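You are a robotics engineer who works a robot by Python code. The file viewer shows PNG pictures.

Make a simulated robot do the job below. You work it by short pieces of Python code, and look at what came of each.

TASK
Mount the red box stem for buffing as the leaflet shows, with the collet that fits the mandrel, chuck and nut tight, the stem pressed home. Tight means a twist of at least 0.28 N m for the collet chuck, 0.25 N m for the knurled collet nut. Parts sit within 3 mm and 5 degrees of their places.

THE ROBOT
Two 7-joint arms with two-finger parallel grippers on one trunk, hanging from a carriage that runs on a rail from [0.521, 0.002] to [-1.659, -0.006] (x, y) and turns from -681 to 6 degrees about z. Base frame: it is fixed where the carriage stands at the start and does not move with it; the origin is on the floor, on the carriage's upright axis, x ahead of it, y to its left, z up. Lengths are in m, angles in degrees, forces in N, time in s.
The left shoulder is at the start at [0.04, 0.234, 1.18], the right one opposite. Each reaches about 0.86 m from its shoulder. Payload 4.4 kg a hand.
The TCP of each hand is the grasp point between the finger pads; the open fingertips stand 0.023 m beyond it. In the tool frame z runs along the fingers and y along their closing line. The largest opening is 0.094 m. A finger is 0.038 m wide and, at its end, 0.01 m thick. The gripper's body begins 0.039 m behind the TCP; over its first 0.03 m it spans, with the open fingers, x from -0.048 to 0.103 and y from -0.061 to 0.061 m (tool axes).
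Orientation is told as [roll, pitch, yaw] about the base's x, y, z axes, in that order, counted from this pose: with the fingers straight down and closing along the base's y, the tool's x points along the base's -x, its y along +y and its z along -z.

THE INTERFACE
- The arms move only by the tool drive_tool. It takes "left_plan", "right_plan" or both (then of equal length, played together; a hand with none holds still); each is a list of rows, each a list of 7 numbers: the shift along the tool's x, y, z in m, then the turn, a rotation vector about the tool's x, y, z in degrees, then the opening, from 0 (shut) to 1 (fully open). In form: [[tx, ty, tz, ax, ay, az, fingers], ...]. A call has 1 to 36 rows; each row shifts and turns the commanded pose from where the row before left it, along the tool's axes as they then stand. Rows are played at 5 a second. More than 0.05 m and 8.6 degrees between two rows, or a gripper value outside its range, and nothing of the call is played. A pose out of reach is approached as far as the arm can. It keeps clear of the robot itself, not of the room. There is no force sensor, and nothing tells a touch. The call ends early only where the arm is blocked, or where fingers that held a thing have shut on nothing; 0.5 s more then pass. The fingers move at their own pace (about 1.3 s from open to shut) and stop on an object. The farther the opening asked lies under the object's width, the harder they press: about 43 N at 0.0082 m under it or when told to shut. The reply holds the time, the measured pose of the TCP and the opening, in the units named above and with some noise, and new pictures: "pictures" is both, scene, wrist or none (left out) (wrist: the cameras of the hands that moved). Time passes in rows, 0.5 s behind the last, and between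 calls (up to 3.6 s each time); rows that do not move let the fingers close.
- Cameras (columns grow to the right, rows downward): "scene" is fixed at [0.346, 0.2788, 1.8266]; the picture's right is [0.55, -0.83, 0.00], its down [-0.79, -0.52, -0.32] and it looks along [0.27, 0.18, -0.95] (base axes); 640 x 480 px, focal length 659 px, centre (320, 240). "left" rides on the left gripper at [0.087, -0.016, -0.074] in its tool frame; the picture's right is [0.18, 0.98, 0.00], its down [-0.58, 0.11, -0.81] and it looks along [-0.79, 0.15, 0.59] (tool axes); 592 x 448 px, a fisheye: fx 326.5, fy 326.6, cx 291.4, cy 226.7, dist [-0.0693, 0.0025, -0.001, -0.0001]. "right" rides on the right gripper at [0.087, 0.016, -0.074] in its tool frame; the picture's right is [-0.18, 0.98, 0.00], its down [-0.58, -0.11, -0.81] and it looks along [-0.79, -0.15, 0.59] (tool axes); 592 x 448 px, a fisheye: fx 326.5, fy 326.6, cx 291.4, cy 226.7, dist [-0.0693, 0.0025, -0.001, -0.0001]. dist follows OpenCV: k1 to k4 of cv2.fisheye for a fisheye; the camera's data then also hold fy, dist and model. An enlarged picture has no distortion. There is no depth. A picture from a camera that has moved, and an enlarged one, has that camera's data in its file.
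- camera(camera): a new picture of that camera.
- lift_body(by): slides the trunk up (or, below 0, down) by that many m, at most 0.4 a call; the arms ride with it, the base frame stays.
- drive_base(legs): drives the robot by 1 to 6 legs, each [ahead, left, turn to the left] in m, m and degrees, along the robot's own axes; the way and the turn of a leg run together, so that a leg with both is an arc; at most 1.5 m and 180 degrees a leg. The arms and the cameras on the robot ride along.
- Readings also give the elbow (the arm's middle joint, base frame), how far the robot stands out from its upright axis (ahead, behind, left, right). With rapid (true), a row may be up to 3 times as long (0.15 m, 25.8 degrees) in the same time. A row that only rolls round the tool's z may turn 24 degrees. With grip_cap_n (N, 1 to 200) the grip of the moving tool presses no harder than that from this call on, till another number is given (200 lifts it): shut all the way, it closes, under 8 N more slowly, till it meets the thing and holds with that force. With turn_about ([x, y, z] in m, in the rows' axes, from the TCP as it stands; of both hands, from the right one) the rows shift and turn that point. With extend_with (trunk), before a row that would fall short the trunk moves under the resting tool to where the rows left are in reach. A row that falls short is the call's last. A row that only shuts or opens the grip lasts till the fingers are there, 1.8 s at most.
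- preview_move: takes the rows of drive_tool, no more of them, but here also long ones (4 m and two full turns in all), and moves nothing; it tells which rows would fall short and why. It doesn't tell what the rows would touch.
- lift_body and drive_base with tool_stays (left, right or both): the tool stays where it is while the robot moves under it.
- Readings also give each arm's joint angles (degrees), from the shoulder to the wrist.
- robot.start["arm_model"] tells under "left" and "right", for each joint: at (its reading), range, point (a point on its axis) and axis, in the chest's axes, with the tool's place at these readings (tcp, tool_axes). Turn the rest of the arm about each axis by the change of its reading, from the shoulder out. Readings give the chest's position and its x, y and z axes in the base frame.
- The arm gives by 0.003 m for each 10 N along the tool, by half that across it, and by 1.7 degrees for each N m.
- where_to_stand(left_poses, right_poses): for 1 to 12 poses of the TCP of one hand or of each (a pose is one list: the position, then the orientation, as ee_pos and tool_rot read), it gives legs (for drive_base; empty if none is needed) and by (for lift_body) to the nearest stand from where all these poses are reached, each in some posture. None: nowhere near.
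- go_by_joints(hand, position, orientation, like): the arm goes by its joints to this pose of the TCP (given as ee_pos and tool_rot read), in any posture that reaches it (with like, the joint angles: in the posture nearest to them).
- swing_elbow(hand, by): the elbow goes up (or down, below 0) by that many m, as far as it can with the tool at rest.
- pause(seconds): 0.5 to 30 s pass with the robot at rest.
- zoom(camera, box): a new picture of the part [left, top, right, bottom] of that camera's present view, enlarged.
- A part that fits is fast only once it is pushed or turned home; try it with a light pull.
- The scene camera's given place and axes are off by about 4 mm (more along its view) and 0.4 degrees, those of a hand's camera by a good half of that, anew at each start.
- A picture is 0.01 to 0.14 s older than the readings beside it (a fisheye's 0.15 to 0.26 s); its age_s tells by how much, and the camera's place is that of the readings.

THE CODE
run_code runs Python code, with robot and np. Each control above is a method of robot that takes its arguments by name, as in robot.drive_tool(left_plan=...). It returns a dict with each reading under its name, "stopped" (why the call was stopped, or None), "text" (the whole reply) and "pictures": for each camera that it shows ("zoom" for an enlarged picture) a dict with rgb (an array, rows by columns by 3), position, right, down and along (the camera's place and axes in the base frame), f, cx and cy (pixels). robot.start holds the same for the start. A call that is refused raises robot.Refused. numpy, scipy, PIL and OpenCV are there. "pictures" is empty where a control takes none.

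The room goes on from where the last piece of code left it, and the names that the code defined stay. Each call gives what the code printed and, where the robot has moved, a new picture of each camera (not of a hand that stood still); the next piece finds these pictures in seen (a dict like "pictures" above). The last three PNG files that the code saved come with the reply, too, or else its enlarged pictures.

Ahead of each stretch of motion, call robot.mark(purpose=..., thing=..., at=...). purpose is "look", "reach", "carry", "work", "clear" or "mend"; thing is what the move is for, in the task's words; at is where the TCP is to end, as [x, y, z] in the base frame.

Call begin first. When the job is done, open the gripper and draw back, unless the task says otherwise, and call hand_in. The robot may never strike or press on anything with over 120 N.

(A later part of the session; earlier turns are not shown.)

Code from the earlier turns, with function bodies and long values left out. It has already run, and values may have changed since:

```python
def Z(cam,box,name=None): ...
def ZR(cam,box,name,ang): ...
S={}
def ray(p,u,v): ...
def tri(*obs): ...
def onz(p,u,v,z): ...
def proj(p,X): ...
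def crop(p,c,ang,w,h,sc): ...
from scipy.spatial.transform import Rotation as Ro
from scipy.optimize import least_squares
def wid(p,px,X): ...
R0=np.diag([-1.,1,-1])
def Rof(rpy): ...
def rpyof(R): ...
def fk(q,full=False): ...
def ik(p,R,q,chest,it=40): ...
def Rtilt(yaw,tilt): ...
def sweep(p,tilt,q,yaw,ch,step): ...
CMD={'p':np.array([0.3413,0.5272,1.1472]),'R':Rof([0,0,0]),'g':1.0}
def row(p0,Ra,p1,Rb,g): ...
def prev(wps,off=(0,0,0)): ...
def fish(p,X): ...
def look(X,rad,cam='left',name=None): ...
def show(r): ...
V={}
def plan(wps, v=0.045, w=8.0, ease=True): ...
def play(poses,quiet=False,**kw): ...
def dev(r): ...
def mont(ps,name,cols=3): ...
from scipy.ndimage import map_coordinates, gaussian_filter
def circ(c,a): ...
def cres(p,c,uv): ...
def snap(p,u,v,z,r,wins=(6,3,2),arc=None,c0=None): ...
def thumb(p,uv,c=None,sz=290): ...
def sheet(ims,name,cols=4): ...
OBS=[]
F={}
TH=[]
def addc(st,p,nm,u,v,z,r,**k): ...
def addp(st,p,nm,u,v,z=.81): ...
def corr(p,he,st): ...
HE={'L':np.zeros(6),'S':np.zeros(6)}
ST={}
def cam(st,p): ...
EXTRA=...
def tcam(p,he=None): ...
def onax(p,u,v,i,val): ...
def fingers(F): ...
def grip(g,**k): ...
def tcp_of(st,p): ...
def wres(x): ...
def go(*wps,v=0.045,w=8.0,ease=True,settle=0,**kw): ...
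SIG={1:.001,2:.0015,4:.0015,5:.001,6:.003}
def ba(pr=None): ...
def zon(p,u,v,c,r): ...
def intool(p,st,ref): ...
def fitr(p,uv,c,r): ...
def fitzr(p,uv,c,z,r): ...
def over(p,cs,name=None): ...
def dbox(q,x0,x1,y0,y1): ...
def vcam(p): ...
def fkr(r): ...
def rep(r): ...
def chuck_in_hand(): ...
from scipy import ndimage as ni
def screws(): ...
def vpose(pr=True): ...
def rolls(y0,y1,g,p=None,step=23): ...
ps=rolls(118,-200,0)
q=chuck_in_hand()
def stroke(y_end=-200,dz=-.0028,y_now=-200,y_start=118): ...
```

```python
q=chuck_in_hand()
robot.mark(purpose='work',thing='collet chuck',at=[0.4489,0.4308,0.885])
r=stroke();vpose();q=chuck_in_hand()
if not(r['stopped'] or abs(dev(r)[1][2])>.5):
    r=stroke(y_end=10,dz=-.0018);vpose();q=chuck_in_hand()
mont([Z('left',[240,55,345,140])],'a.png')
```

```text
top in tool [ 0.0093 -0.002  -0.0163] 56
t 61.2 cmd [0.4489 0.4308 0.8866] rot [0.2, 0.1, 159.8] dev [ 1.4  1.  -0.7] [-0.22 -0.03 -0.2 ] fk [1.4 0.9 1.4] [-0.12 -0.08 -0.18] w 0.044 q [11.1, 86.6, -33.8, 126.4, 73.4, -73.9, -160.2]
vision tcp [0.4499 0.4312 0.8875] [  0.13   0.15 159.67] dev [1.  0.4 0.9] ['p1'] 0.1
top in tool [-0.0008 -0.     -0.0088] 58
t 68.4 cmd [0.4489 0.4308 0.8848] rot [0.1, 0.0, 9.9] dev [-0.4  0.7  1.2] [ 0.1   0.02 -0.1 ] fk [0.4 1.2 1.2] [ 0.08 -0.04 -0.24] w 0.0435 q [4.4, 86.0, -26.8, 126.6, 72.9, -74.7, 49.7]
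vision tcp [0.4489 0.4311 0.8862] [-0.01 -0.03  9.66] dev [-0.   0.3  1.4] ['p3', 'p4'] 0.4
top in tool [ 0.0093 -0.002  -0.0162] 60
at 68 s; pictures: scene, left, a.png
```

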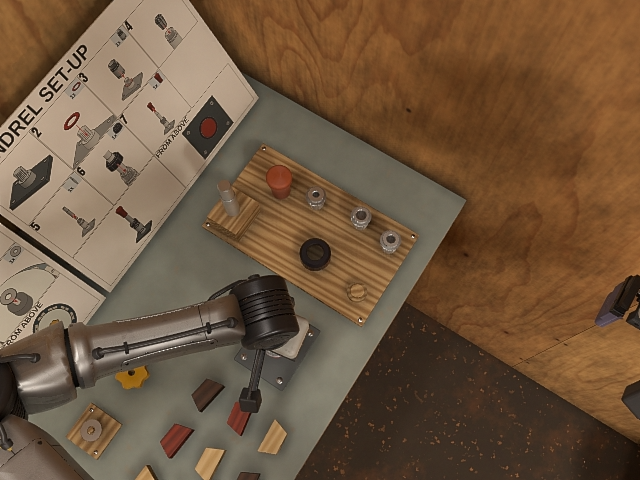

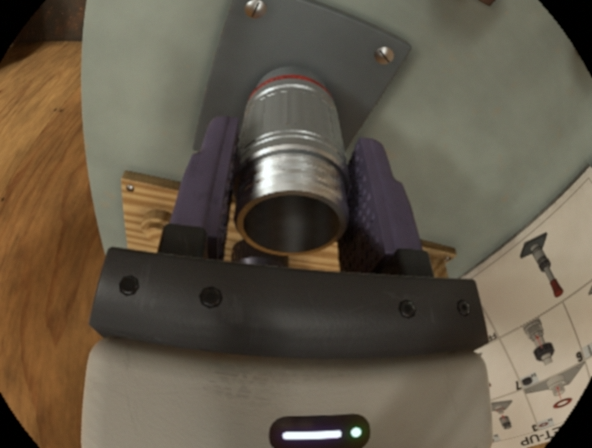

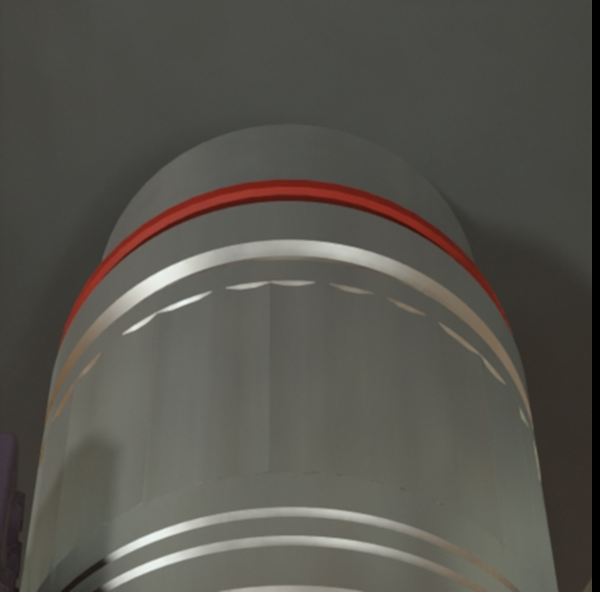

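```python
def twist(r):
    p,R=fkr(r);return (dev(r)[1][2]+Ro.from_matrix(R@CMD['R'].T).as_rotvec(degrees=True)[2])/2
robot.mark(purpose='work',thing='collet chuck',at=[0.4489,0.4308,0.8848])
yaw=10
while yaw>-185:
    yaw-=15;P=(CMD['p'],Rtilt(yaw,0),0.);r=play([P,P],quiet=True);print(yaw,r['time_s'],round(twist(r),2),r['left_grip_width'])
    if r['stopped'] or twist(r)>.75: break
r=play([P,P]);vpose();mont([Z('left',[240,55,345,140])],'a.png')
```

```text
-5 69.1 -0.33 0.0435
-20 69.7 -0.3 0.0435
-35 70.3 -0.31 0.0435
-50 70.9 -0.11 0.0435
-65 71.5 0.76 0.044
t 72.0 cmd [0.4489 0.4308 0.8848] rot [0.0, 0.1, -64.5] dev [1.3 0.7 1. ] [0.09 0.04 0.5 ] fk [ 1.   0.7 -0.1] [-0.04  0.04  0.62] w 0.0439 q [6.4, 86.0, -29.0, 126.4, 73.0, -74.5, -24.5]
vision tcp [0.4496 0.4308 0.8859] [ -0.04   0.06 -64.35] dev [0.7 0.  1.1] ['p1', 'p3'] 1.6
at 72 s; pictures: scene, left, a.png
```

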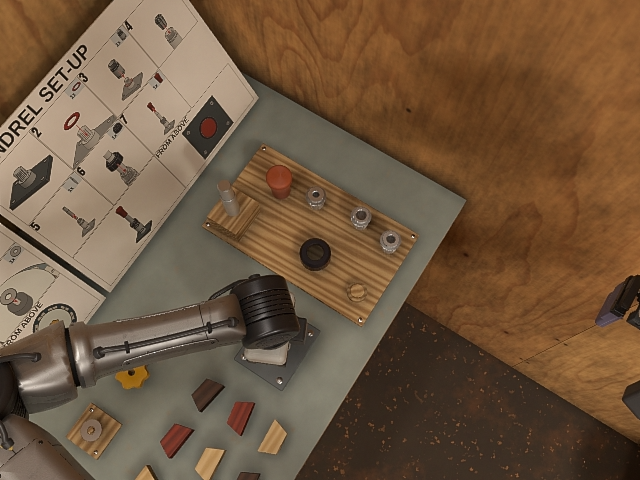

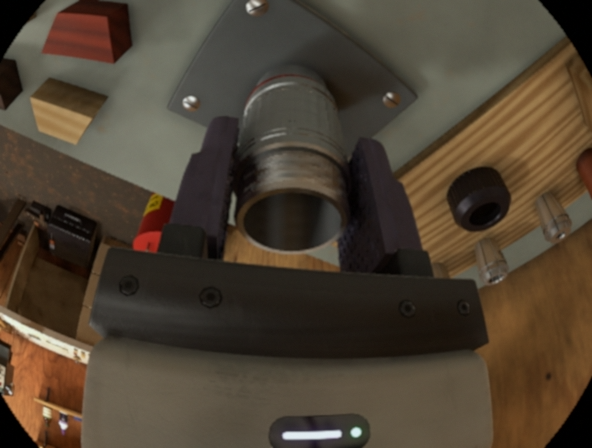

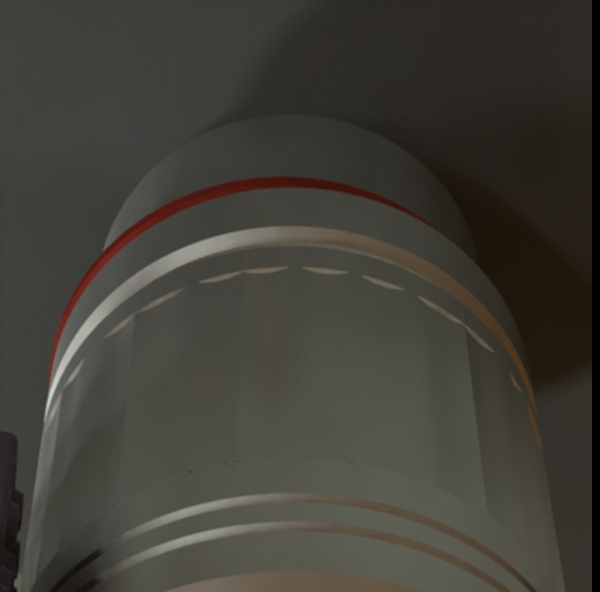

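```python
qa=Z('left',[240,55,345,140])
yaw-=8;P=(CMD['p'],Rtilt(yaw,0),0.);r=play([(CMD['p'],Rtilt(yaw+4,0),0.),P,P]);print(twist(r))
r=play([P],quiet=True);print(twist(r));vpose();qb=Z('left',[240,55,345,140]);mont([qa,qb],'a.png')
V[13]={'col':look(F['c16'][:3]-[0,0,.015],.04,name='b.png')}
```

```text
t 72.7 cmd [0.4489 0.4308 0.8848] rot [0.1, 0.1, -72.3] dev [1.1 0.9 1. ] [ 0.13 -0.07  0.7 ] fk [1.1 1.  0.3] [-0.01 -0.04  0.72] w 0.0434 q [6.6, 86.1, -29.2, 126.4, 73.0, -74.4, -32.4]
0.7091988341706816
0.7091912982814461
vision tcp [0.4494 0.4311 0.8858] [ -0.04  -0.07 -72.3 ] dev [0.5 0.3 1. ] ['p1', 'p3'] 1.1
at 73 s; pictures: scene, left, a.png, b.png
```

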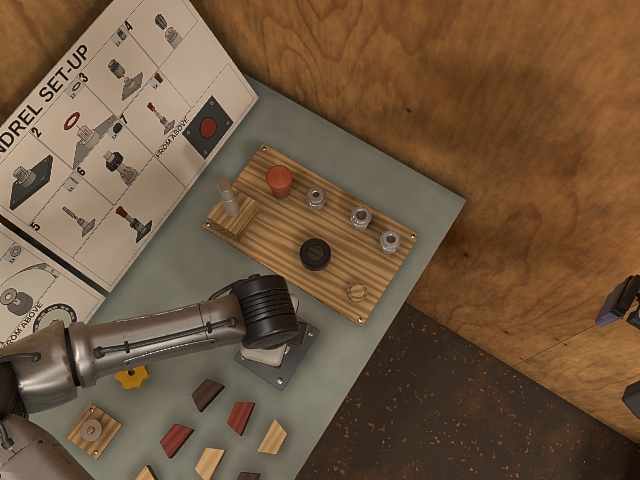

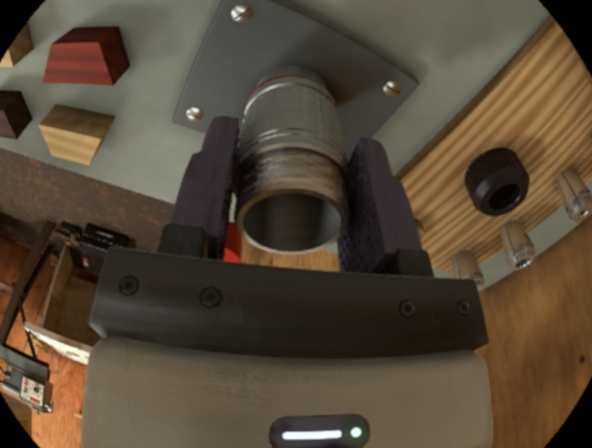

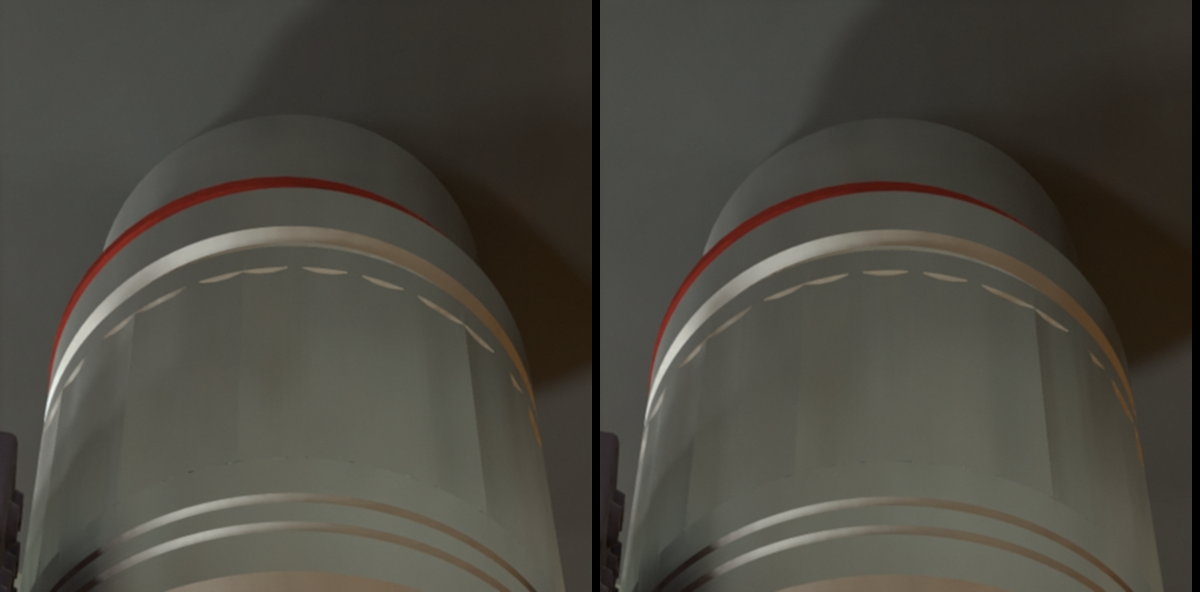

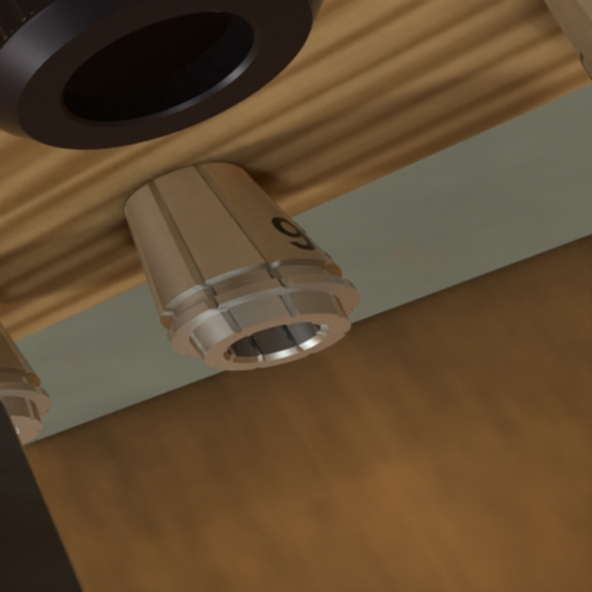

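```python
p=corr(V[13]['col'],HE['L'],ST['v']);c=F['c16']
print(proj(p,c[:3]),'flange top',zon(p,250,290,c,.0163),'flange bottom',zon(p,247,280,c,.0163),'cone top',zon(p,243,267,c,.0163),'foot',zon(p,180,169,c,.012))
p=cam(2,V[2]['col']);print('flange top',zon(p,343,303,c,.0163),'flange bottom',zon(p,343,291,c,.0163),'cone top',zon(p,343,279,c,.0163),'foot',zon(p,337,215,c,.012))
robot.mark(purpose='clear',thing='collet chuck',at=[0.4489,0.4308,0.945])
r=grip(.58);print('free twist',twist(r))
robot.mark(purpose='reach',thing='collet 16',at=[0.6885,0.43,0.89])
r=go(([.4489,.4308,.925],(-73,0),.58),([.475,.431,.95],(-75,0),.55),([.66,.43,.925],(-84,0),.5),([.6885,.43,.89],(-85,0),.5),v=.035,settle=3)
V[14]={'c':look(F['c16'][:3]-[0,0,.01],.035,name='a.png'),'all':Z('left',[100,0,490,260],'b.png')}
```

```text
[273.93171289 342.23734108] flange top 0.8447 flange bottom 0.8424 cone top 0.8395 foot 0.8111
flange top 0.8477 flange bottom 0.8435 cone top 0.8392 foot 0.8106
t 74.0 cmd [0.4489 0.4308 0.8848] rot [0.1, 0.0, -73.0] dev [1.2 0.9 1. ] [ 0.03 -0.1   0.  ] fk [1.3 1.  0.3] [-0.01 -0.04  0.02] w 0.0546 q [6.6, 86.1, -29.2, 126.4, 73.0, -74.4, -33.1]
free twist 0.009242468131815828
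t 76.9 cmd [0.6885 0.43   0.89  ] rot [0.0, -0.1, -85.0] dev [ 1.6 -0.2 -0.9] [-0.1  -0.01  0.  ] fk [ 1.9  0.7 -0.4] [-0.16  0.01  0.08] w 0.0476 q [46.5, 47.1, -38.3, 79.5, 59.2, -99.6, -68.4]
at 77 s; pictures: scene, left, a.png, b.png
```

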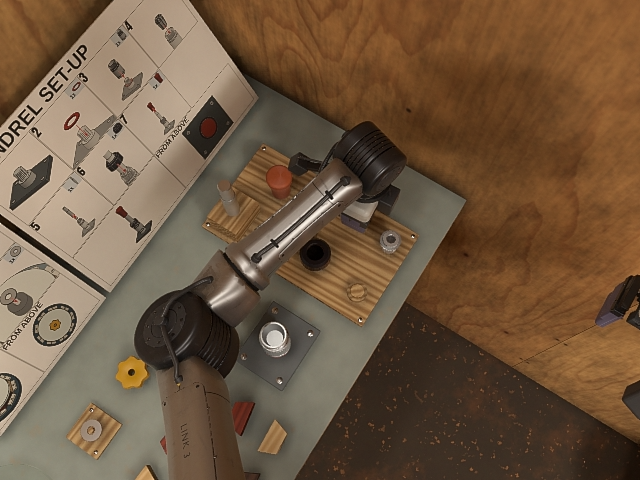

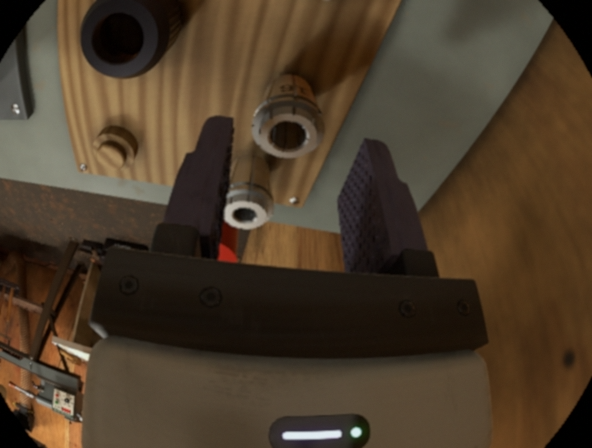

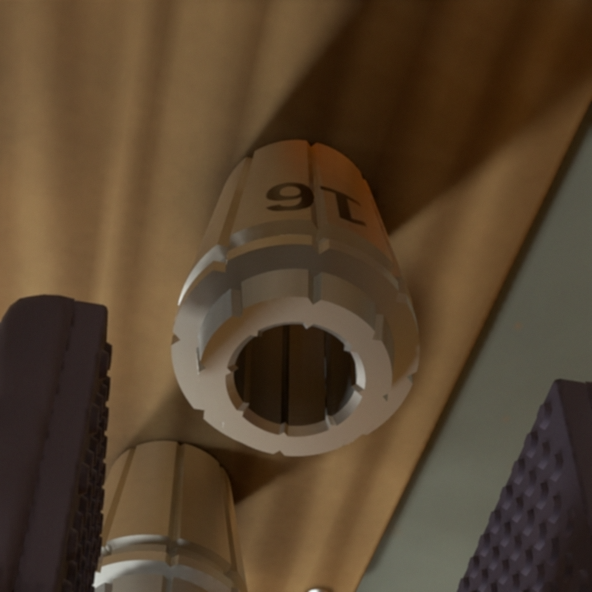

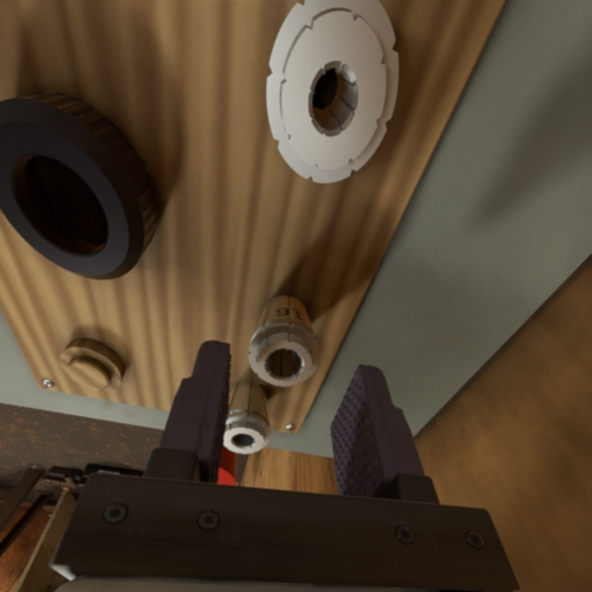

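```python
SIG[14]=.0008
V[14]['peg']=Z('left',[70,115,150,185])
addc(14,V[14]['c'],'c16',296,376,.850,.0127,wins=(4,2));addc(14,V[14]['peg'],'peg',0,0,0,0,c0=F['peg'],wins=(12,5,2));addp(14,V[14]['all'],'b1',47,384.5)
S['c14']=look([.4493,.4314,.89],.05,'scene');addc('S',S['c14'],'chi3',0,0,0,0,c0=[*onz(S['c14'],*proj(cam('S',S['c14']),[.4493,.4314,.8945]),.8945),.0163],wins=(4,2))
EXTRA.append(lambda F:(F['chi3'][[0,1,3]]-np.r_[F['spt'][:2],F['chi'][3]])/[2e-4,2e-4,5e-5])
sheet(TH,'a.png');TH.clear();ba(['c16','chi3','peg','spt'])
t,R=tcp_of(14,V[14]['c']);print(t.round(4),rpyof(R).round(2),'collet in tool',(R.T@(F['c16'][:3]-t)).round(4))
p=cam(14,V[14]['c']);c=F['c16'];print('flange top',zon(p,285,244,c,.0163),'flange bottom',zon(p,285,236,c,.0163),'cone top',zon(p,285,222,c,.0163),'foot',zon(p,290,141,c,.012))
```

```text
14 c16 40 [0.6888 0.4296 0.85   0.0127]
14 peg 54 [0.5861 0.3718 0.8241 0.0111]
S chi3 59 [0.4537 0.4292 0.8945 0.0163]
HE [-0.7  0.1 -0. ] [ 0.21  0.32 -0.03] sd [0.4 0.3 0.6] [0.08 0.11 0.1 ] cost 63.1 last stop [ 0.2 -0.2  0.1] [ 0.02  0.02 -0.01]
peg [0.5867 0.372  0.824  0.011 ] [0.4 0.4 0.6 0. ] [('S', 1.2), (1, 0.4), (2, 0.4), (3, 0.4), (14, 0.4)]
c16 [0.6888 0.4302 0.8504 0.0126] [0.5 0.5 0.6 0. ] [('S', 0.3), (1, 0.4), (2, 0.4), (14, 0.3)]
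spt [0.4493 0.4314 0.8483 0.0106] [0.4 0.4 0.6 0. ] [('S', 0.2), (0, 0.3), (5, 0.3), (6, 0.4), (7, 0.3), (8, 0.4)]
chi3 [0.4492 0.4314 0.8939 0.0164] [0.4 0.4 1.4 0.1] [('S', 0.2)]
[0.6902 0.4304 0.8903] [ -0.    -0.01 -85.03] collet in tool [-0.     -0.0014  0.0398]
flange top 0.845 flange bottom 0.8432 cone top 0.8401 foot 0.8114
at 77 s; pictures: a.png
```

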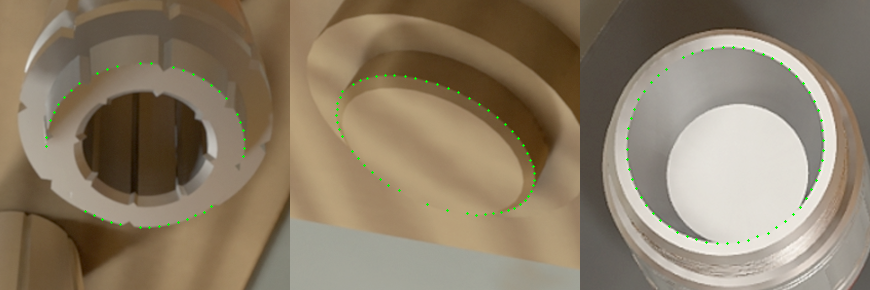

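```python
robot.mark(purpose='reach',thing='collet 16',at=[0.6871,0.4299,0.8617])
ps=plan([([.6871,.4299,.88],(-85,0),.46),([.6871,.4299,.8617],(-85,0),.44)],v=.01)
r=play(ps+[(ps[-1][0],ps[-1][1],0.0)],grip_cap_n=12)
V[15]={'c':Z('left',[225,95,360,215],'a.png')}
```

```text
t 79.3 cmd [0.6871 0.4299 0.8617] rot [0.0, -0.1, -85.0] dev [ 2.   0.4 -0.3] [-0.1  -0.01  0.  ] fk [ 1.6 -0.3  0.5] [-0.11  0.01 -0.07] w 0.0326 q [44.5, 46.4, -38.9, 78.1, 58.1, -96.6, -69.1]
at 79 s; pictures: scene, left, a.png
```

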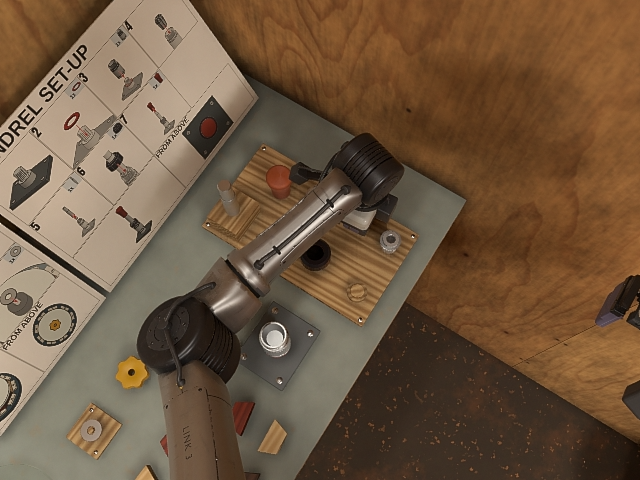

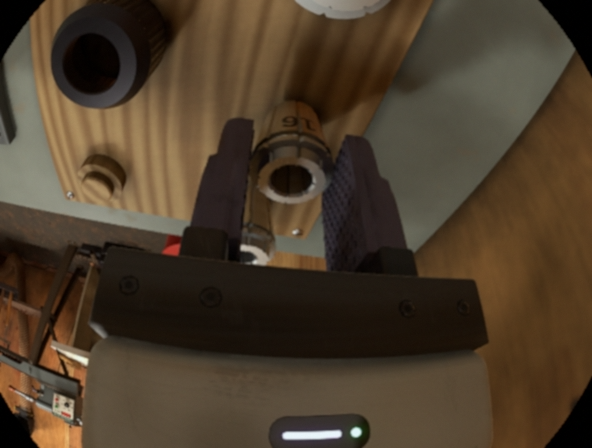

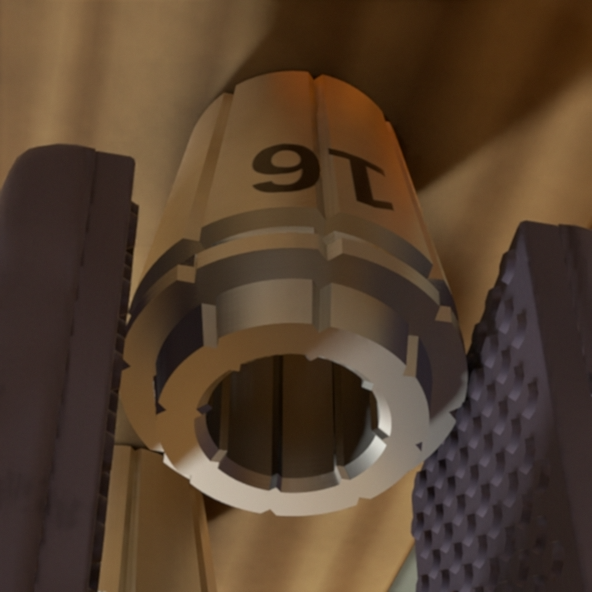

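```python
robot.mark(purpose='carry',thing='collet 16',at=[0.4487,0.431,0.957])
r=go(([.6871,.4299,.90],(-85,0),0),([.64,.43,.965],(-84,0),0),([.48,.431,.98],(-76,0),0),([.4487,.431,.972],(-75,0),0),([.4487,.431,.957],(-75,0),0),v=.033,settle=3)
V[16]={'c':Z('left',[225,95,360,215]),'ch':Z('left',[215,50,370,205])};mont([V[16]['c'],V[16]['ch']],'a.png')
t,R=vpose();print('chuck in tool',(R.T@(F['chi3'][:3]-t)).round(4))
p=vcam(V[16]['c']);uv,c=snap(p,293,419,-.0115,.0126,wins=(5,3,2));print('collet in tool',(R0@fitr(p,uv,c,F['c16'][3])).round(4),len(uv))
```

```text
t 82.4 cmd [0.4487 0.431  0.957 ] rot [-0.1, 0.1, -75.3] dev [ 1.   0.2 -0.4] [ 0.07  0.12 -0.3 ] fk [ 1.3  0.4 -0.7] [ 0.1   0.12 -0.27] w 0.0326 q [24.7, 92.0, -37.8, 130.1, 82.9, -79.0, -35.6]
vision tcp [0.4495 0.4312 0.9567] [ -0.13   0.2  -75.25] dev [ 0.8  0.2 -0.3] [] 0.0
chuck in tool [ 0.0001 -0.      0.0627]
collet in tool [ 0.0006 -0.0001  0.0116] 47
at 82 s; pictures: scene, left, a.png
```

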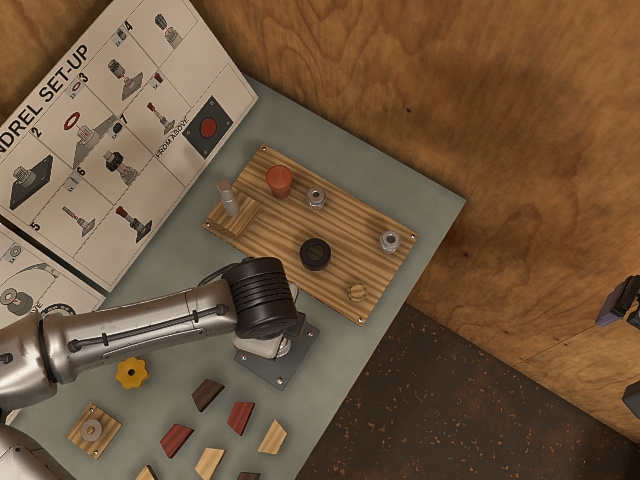

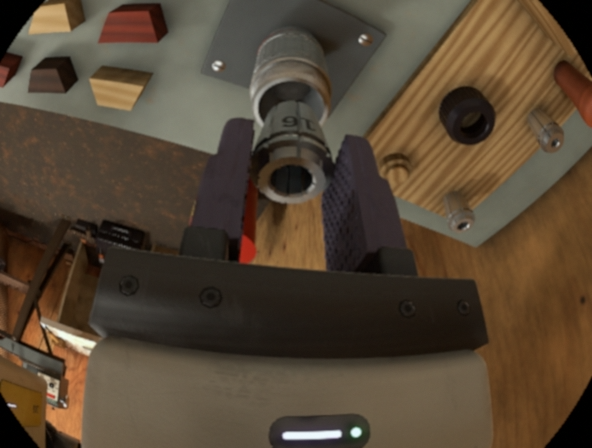

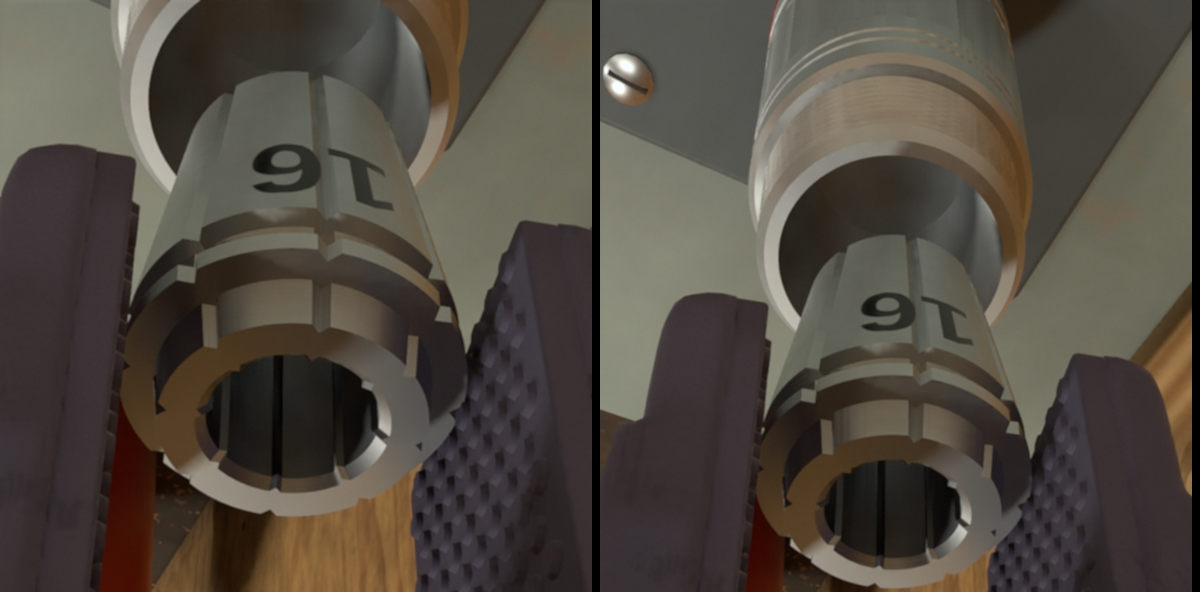

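```python
SIG[16]=.0008
addc(16,V[16]['ch'],'chi3',0,0,0,0,c0=F['chi3'],wins=(7,3,2),arc=[(-5,215)]);addp(16,V[16]['ch'],'p3',27,82);TH.clear();ba(['chi3','spt'])
t,R=tcp_of(16,V[16]['c']);d=R.T@(F['chi3'][:3]-t);print(d.round(4))
assert np.abs(d[:2]).max()<.0015
zt=CMD['p'][2]-(d[2]-.0235)
robot.mark(purpose='carry',thing='collet 16',at=[0.4487,0.4307,float(zt)])
r=go(([.4487,.4307,zt],(-75,0),0),v=.008,settle=2)
V[17]={'c':Z('left',[225,95,360,215],'a.png')}
```

```text
16 chi3 39 [0.4491 0.4311 0.8939 0.0164]
HE [-0.7  0.1 -0. ] [ 0.2   0.32 -0.02] sd [0.4 0.3 0.6] [0.08 0.11 0.09] cost 63.8 last stop [ 0.1 -0.1  0.4] [-0.06 -0.02  0.03]
spt [0.4493 0.4314 0.8482 0.0106] [0.3 0.4 0.6 0. ] [('S', 0.2), (0, 0.3), (5, 0.3), (6, 0.4), (7, 0.3), (8, 0.4)]
chi3 [0.4492 0.4314 0.894  0.0164] [0.4 0.4 0.7 0. ] [('S', 0.3), (16, 0.2)]
[ 0.0003 -0.0002  0.063 ]
t 84.4 cmd [0.4487 0.4307 0.9175] rot [-0.1, 0.2, -75.3] dev [0.5 1.3 1.4] [ 0.17  0.15 -0.3 ] fk [0.8 0.9 0.2] [ 0.17  0.14 -0.22] w 0.0326 q [21.6, 89.6, -40.6, 128.5, 77.6, -75.7, -35.0]
at 84 s; pictures: scene, left, a.png
```

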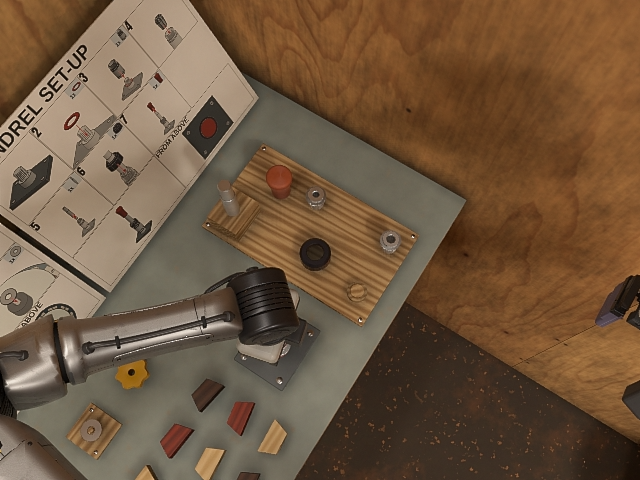

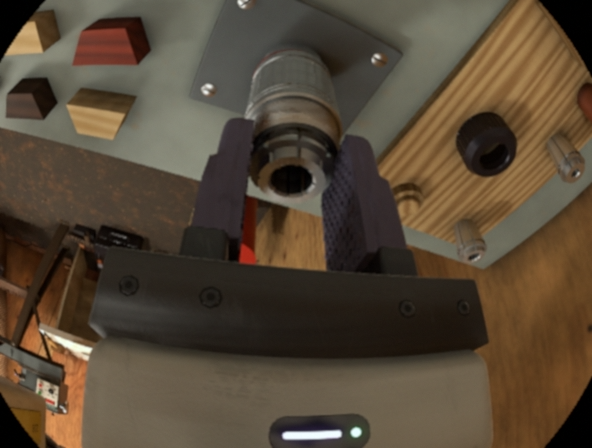

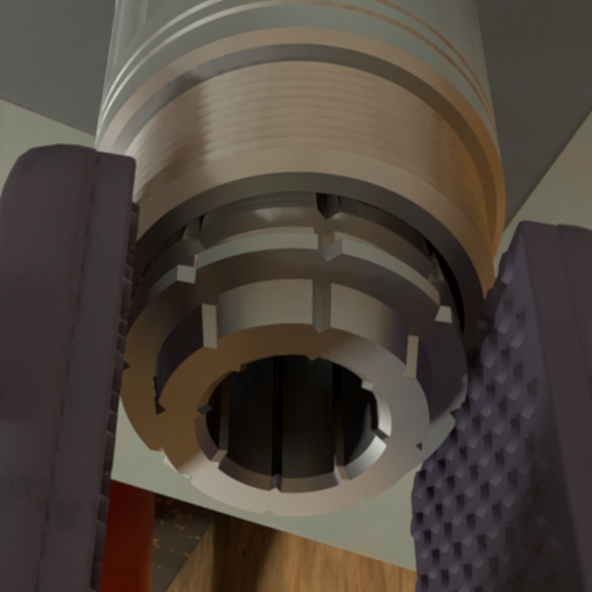

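```python
robot.mark(purpose='clear',thing='collet 16',at=[0.4487,0.4307,0.96])
r=play([(CMD['p'],CMD['R'],.46)]*2)
V[18]={'c':Z('left',[225,95,360,215],'a.png')}
p=vcam(V[18]['c']);uv,c=snap(p,293,405,-.013,.0126,wins=(14,6,3,2));TH.append(thumb(p,uv));print('collet in tool',(R0@fitr(p,uv,c,F['c16'][3])).round(4),len(uv));vpose()
robot.mark(purpose='reach',thing='mandrel',at=[0.5852,0.6077,0.982])
r=go(([.4487,.4307,.95],(-75,0),.46),([.48,.47,1.0],(-70,0),.42),([.5752,.595,1.0],(-61,0),.38),([.5852,.6077,.982],(-60,0),.38),v=.035,settle=3)
V[19]={'m':look(F['man'][:3]-[0,0,.01],.03,name='b.png')}
p=vcam(V[19]['m']);t,R=tcp_of(19,V[19]['m']);uv,c=snap(p,0,0,0,0,c0=[*(R0@R.T@(F['man'][:3]-t)),.0088],wins=(12,6,3,2));TH.append(thumb(p,uv));print('mandrel in tool',(R0@fitr(p,uv,c,F['man'][3])).round(4),len(uv),(R.T@(F['man'][:3]-t)).round(4))
sheet(TH,'c.png');TH.clear()
```

```text
t 85.3 cmd [0.4487 0.4307 0.9175] rot [-0.1, 0.2, -75.3] dev [0.5 1.3 1.3] [ 0.17  0.15 -0.3 ] fk [0.8 0.9 0.2] [ 0.17  0.14 -0.22] w 0.0437 q [21.6, 89.6, -40.6, 128.5, 77.6, -75.7, -35.0]
collet in tool [0.0008 0.0001 0.0119] 46
vision tcp [0.4494 0.4304 0.9179] [ -0.17   0.29 -75.36] dev [ 0.7 -0.3  0.5] ['p1'] 1.2
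t 88.0 cmd [0.5852 0.6077 0.982 ] rot [-0.1, 0.1, -60.0] dev [ 1.3 -0.1  0.2] [0.04 0.14 0.  ] fk [ 1.   0.4 -0.3] [ 0.06  0.26 -0.01] w 0.0373 q [40.5, 72.6, -30.9, 82.9, 75.4, -99.2, -58.1]
mandrel in tool [ 0.     -0.0007  0.0369] 57 [ 0.0004 -0.0017  0.0361]
at 88 s; pictures: scene, left, a.png, b.png, c.png
```

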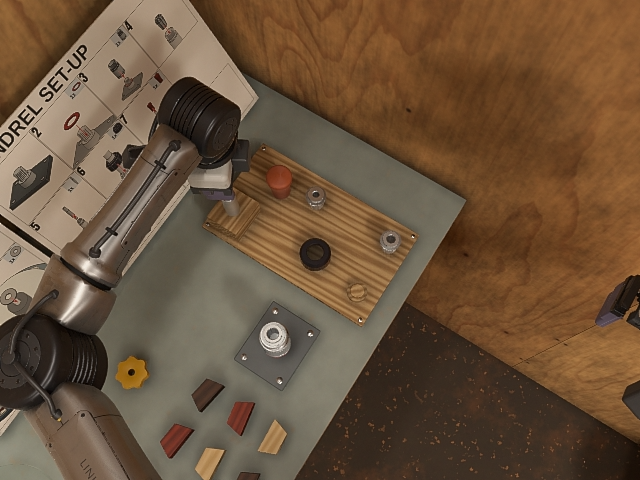

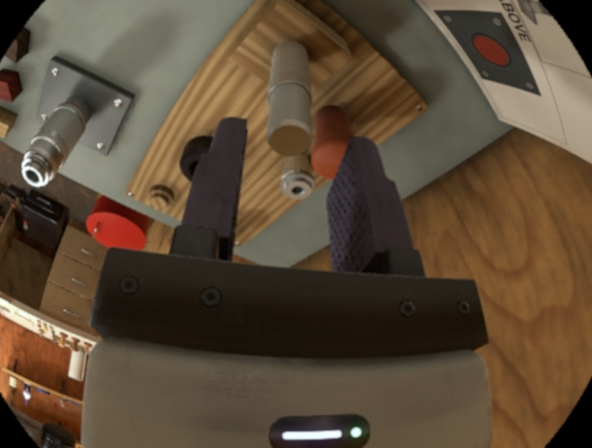

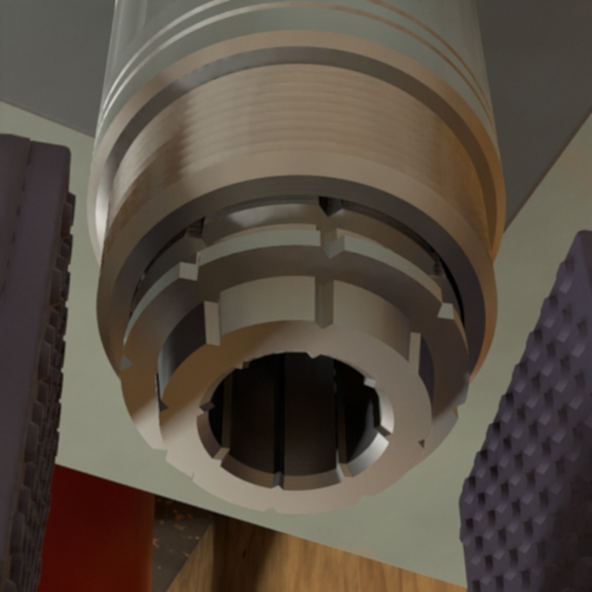

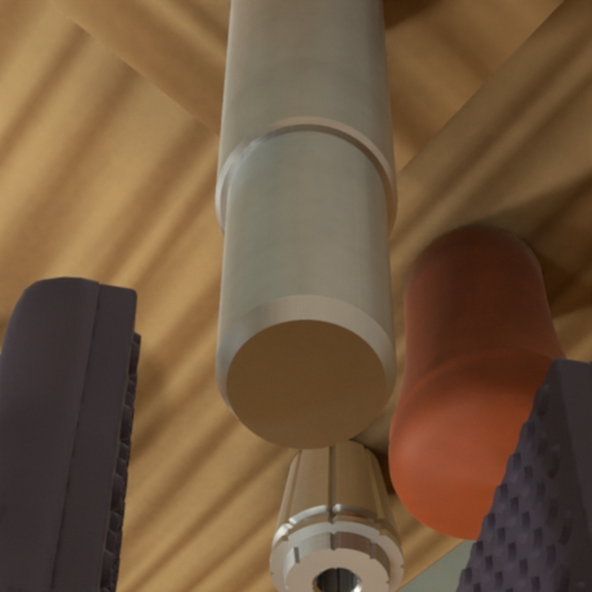

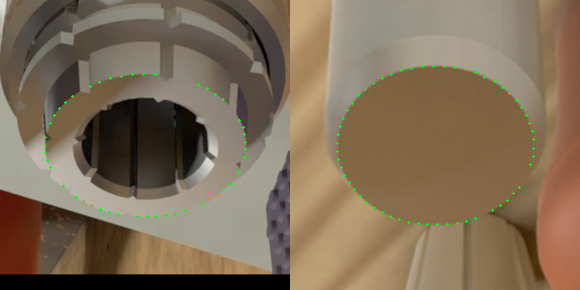

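```python
V[19]['col']=Z('left',[12,135,70,195]);S['c19']=look([.4493,.4314,.90],.05,'scene');V[19]['st']=Z('left',[300,95,365,190])
p=cam(19,V[19]['m']);print('step z',zon(p,305,123,F['man'],.0108))
robot.mark(purpose='reach',thing='mandrel',at=[0.5846,0.6073,0.938])
ps=plan([([.5846,.6073,.972],(-60,0),.36),([.5846,.6073,.938],(-60,0),.32)],v=.012)
r=play(ps+[ps[-1],(ps[-1][0],ps[-1][1],0.0)],grip_cap_n=20)
V[20]={'m':Z('left',[215,30,365,240])}
assert .017<r['left_grip_width']<.022
robot.mark(purpose='carry',thing='mandrel',at=[0.4487,0.431,1.042])
ps=plan([([.5846,.6073,.985],(-60,0),0)],v=.012,ease=False)
sv=dict(CMD);CMD['p']=ps[-1][0]
ps+=plan([([.575,.595,1.03],(-61,0),0),([.50,.50,1.065],(-68,0),0),([.4487,.431,1.06],(-75,0),0),([.4487,.431,1.042],(-75,0),0)],v=.03);CMD.update(sv)
r=play(ps+[ps[-1]]*3)
V[21]={'m':Z('left',[215,30,365,240]),'tip':Z('left',[255,15,325,90])};mont([V[20]['m'],V[21]['m']],'a.png');mont([V[21]['tip']],'b.png')
S['c21']=look([.4493,.4314,.93],.06,'scene','c.png')
```

```text
step z 0.9103
t 90.8 cmd [0.5846 0.6073 0.938 ] rot [-0.1, 0.2, -60.0] dev [-0.4  0.3  0.6] [0.12 0.19 0.  ] fk [0.6 0.9 0.8] [0.12 0.26 0.05] w 0.0199 q [36.1, 71.8, -31.7, 81.9, 74.6, -93.8, -58.4]
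t 94.5 cmd [0.4487 0.431  1.042 ] rot [0.2, 0.1, -74.8] dev [-1.8 -1.5  0.6] [ 0.15 -0.17  0.2 ] fk [-2.   0.1  0.4] [ 0.16 -0.04  0.06] w 0.0199 q [31.7, 95.3, -29.9, 131.6, 94.5, -88.5, -36.2]
at 95 s; pictures: scene, left, a.png, b.png, c.png
```

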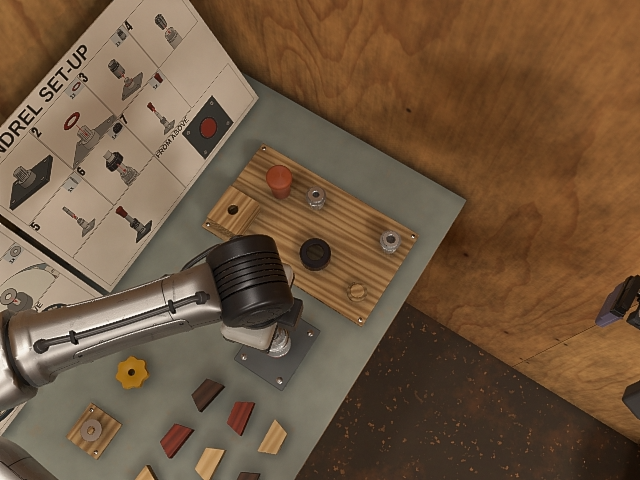

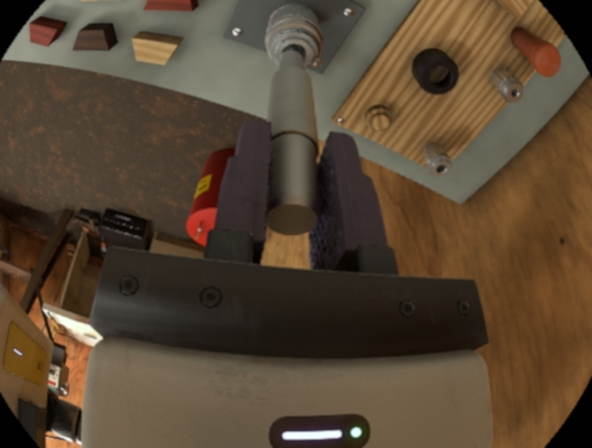

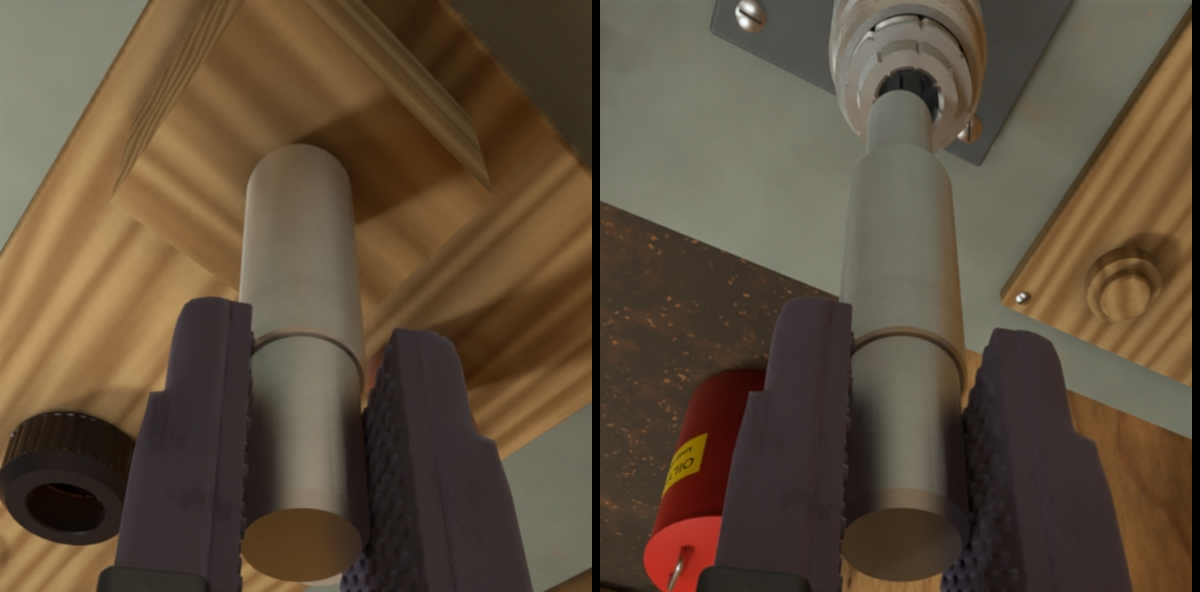

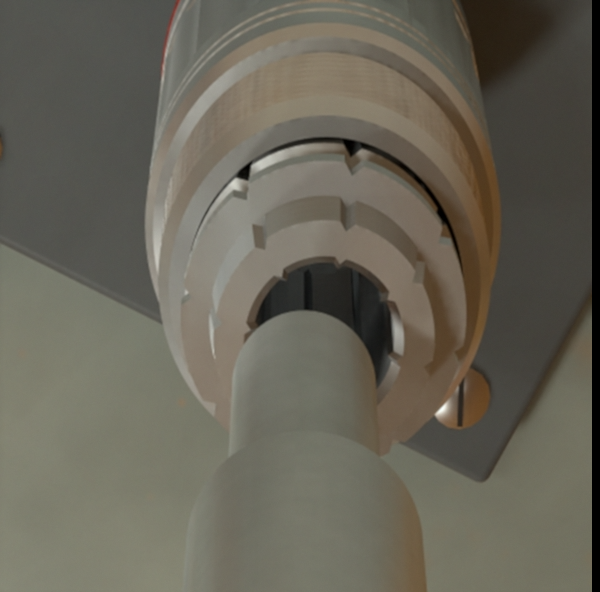

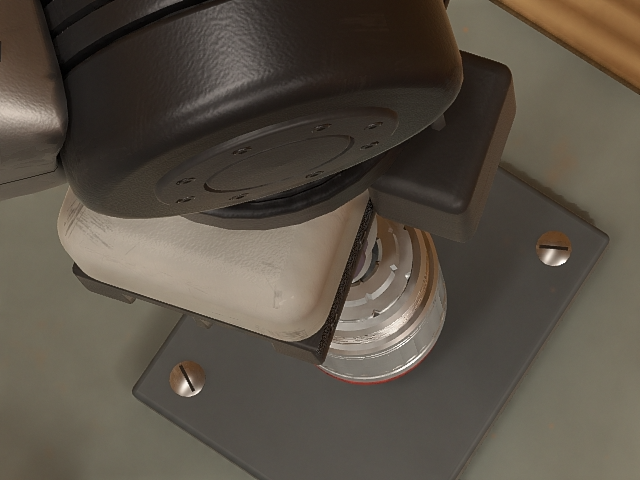

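```python
for k in(18,19,21): SIG[k]=.0009
addc(19,V[19]['m'],'man',306,384,.946,.0088,wins=(5,3,2))
addc(18,V[18]['c'],'col',294,417,.906,.0126,wins=(6,3,2));addc('S',S['c19'],'col',0,0,0,0,c0=[*onz(S['c19'],*proj(cam('S',S['c19']),[.4493,.4314,.906]),.906),.0126],wins=(4,2))
addc(21,V[21]['tip'],'col',325,336,.906,.0126,wins=(5,3,2),arc=[(-20,220)])
addc(18,V[18]['c'],'chi3',0,0,0,0,c0=F['chi3'],wins=(10,4,2),arc=[(50,150)]);OBS.pop()
addp(21,V[21]['tip'],'p2',461,404);addp(21,V[21]['m'],'p3',149,18);addp(21,V[21]['m'],'b1',422.5,299.5);addc(21,V[21]['m'],'peg',524,296,.824,.011,wins=(3,2))
ba(['col','chi3','man'])
t,R=tcp_of(21,V[21]['m']);dc=R.T@(F['col'][:3]-t);print(t.round(4),rpyof(R).round(2),'collet in tool',dc.round(4))
p=vcam(V[21]['m']);uv,c=snap(p,302,544,.007,.0088,wins=(5,3,2));TH.append(thumb(p,uv));top=fitr(p,uv,c,F['man'][3]);print('top',(R0@top).round(4))
for k in(20,21):
    p=vcam(V[k]['m']);uv,c=snap(p,0,0,0,0,c0=[0,0,top[2]-.0965,.0114],wins=(6,3,2),arc=[(95,265)]);TH.append(thumb(p,uv));print(k,'body foot',(R0@c[:3]).round(4),c[3].round(4))
p=vcam(V[21]['tip']);uv=np.array([(234,372),(243,345),(265,321),(305,310),(345,323),(367,350),(375,385)],float)
for z in(-.119,-.122,-.125):
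    x=least_squares(lambda x:cres(p,[x[0],x[1],z,x[2]],uv),[0,0,.008],x_scale=1e-3).x;print('tip if z',-z,'x,y,r',(x*[-1,1,1]).round(4))
sheet(TH,'a.png',5);TH.clear()
```

```text
19 man 57 [0.5865 0.6075 0.946  0.0088]
18 col 48 [0.4502 0.4322 0.906  0.0127]
S col 55 [0.4535 0.4291 0.906  0.0126]
21 col 37 [0.4498 0.431  0.906  0.0126]
18 chi3 18 [0.4506 0.4314 0.894  0.0165]
21 peg 42 [0.5872 0.3704 0.824  0.0106]
HE [-0.7  0.   0.1] [ 0.2   0.3  -0.01] sd [0.4 0.3 0.5] [0.08 0.1  0.09] cost 73.2 last stop [-0.5 -0.   0.2] [-0.    0.06 -0.01]
man [0.5857 0.6074 0.9461 0.0088] [0.5 0.4 0.5 0. ] [('S', 0.3), (0, 0.3), (1, 0.3), (8, 0.2), (9, 0.2), (19, 0.2)]
chi3 [0.4494 0.4314 0.8941 0.0164] [0.3 0.3 0.7 0. ] [('S', 0.3), (16, 0.2)]
col [0.4493 0.4314 0.9052 0.0127] [0.3 0.3 0.7 0. ] [(18, 0.3), ('S', 0.4), (21, 0.3)]
[0.4467 0.4308 1.0432] [  0.12   0.13 -74.91] collet in tool [-0.0004  0.0024  0.138 ]
top [ 0.0002 -0.0001 -0.0065]
20 body foot [ 0.0003 -0.0002  0.09  ] 0.0116
21 body foot [ 0.0005 -0.0001  0.09  ] 0.0115
tip if z 0.119 x,y,r [ 0.003  -0.0007  0.0076]
tip if z 0.122 x,y,r [ 0.0017 -0.0004  0.0077]
tip if z 0.125 x,y,r [ 0.0004 -0.0001  0.0078]
at 95 s; pictures: a.png
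```

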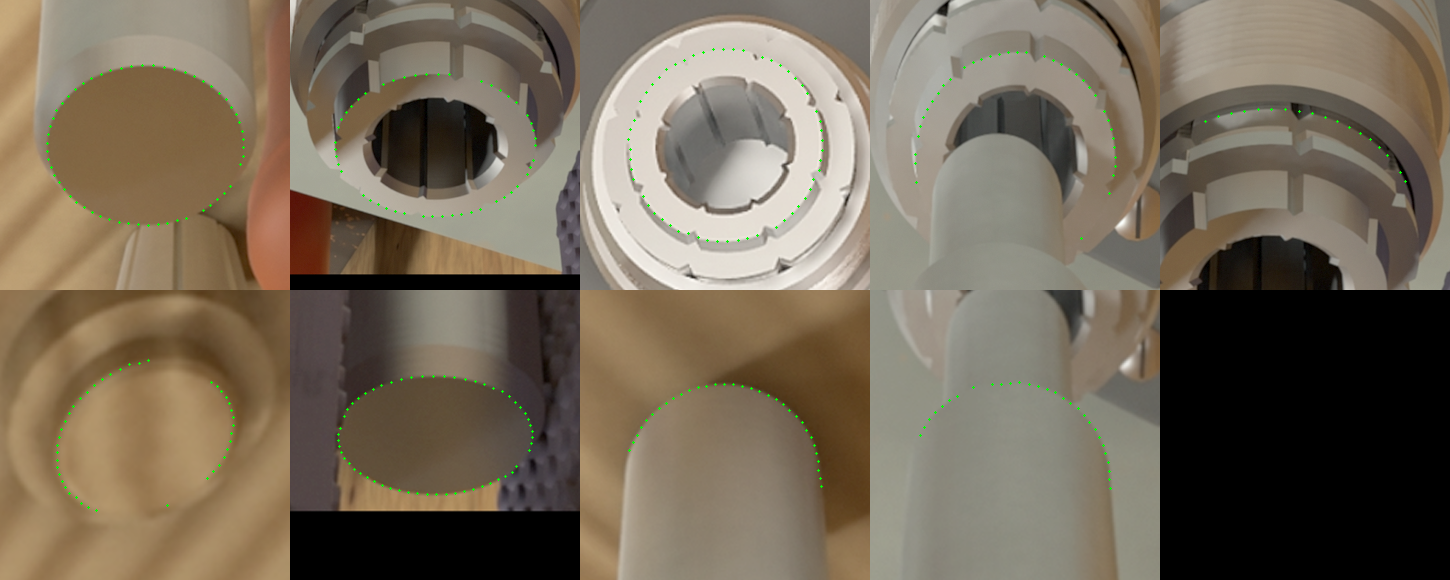

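```python
d=R@np.array([dc[0]-.0004,dc[1]+.0001,0]);P=CMD['p']+[d[0],d[1],-.008]
robot.mark(purpose='carry',thing='mandrel',at=[float(P[0]),float(P[1]),0.995])
r=go((P,(-75,0),0),v=.004,ease=False,settle=3)
def col_in_tool(st):
    V[st]={'tip':Z('left',[255,15,325,90]),'m':Z('left',[215,30,365,240])};t,R=vpose();p=corr(V[st]['tip'],HE['L'],ST['v'])
    uv,c=snap(p,0,0,0,0,c0=F['col'],wins=(10,4,2),arc=[(-10,210)]);xy=fitzr(p,uv,c,F['col'][2],F['col'][3]);d=R.T@(np.r_[xy[0],F['col'][2]]-t);print(xy,len(uv),'collet in tool',d.round(4))
    mont([over(p,[c,[*c[:2],F['chi3'][2],.0164]])],'a.png');return d,R
dc,R=col_in_tool(22)
```

```text
t 95.8 cmd [0.4513 0.4309 1.034 ] rot [0.2, 0.1, -74.8] dev [ 0.3 -0.9  0.8] [ 0.15 -0.17  0.2 ] fk [0.6 0.1 0.3] [ 0.15 -0.08  0.05] w 0.0199 q [31.1, 93.8, -30.1, 130.9, 93.0, -88.7, -36.1]
vision tcp [0.4519 0.4303 1.0349] [  0.08   0.11 -74.92] dev [ 0.6 -0.6  0.9] ['p2'] 0.4
(array([0.4497, 0.4309]), 0.32) 36 collet in tool [ 0.0009 -0.0022  0.1297]
at 96 s; pictures: scene, left, a.png
```

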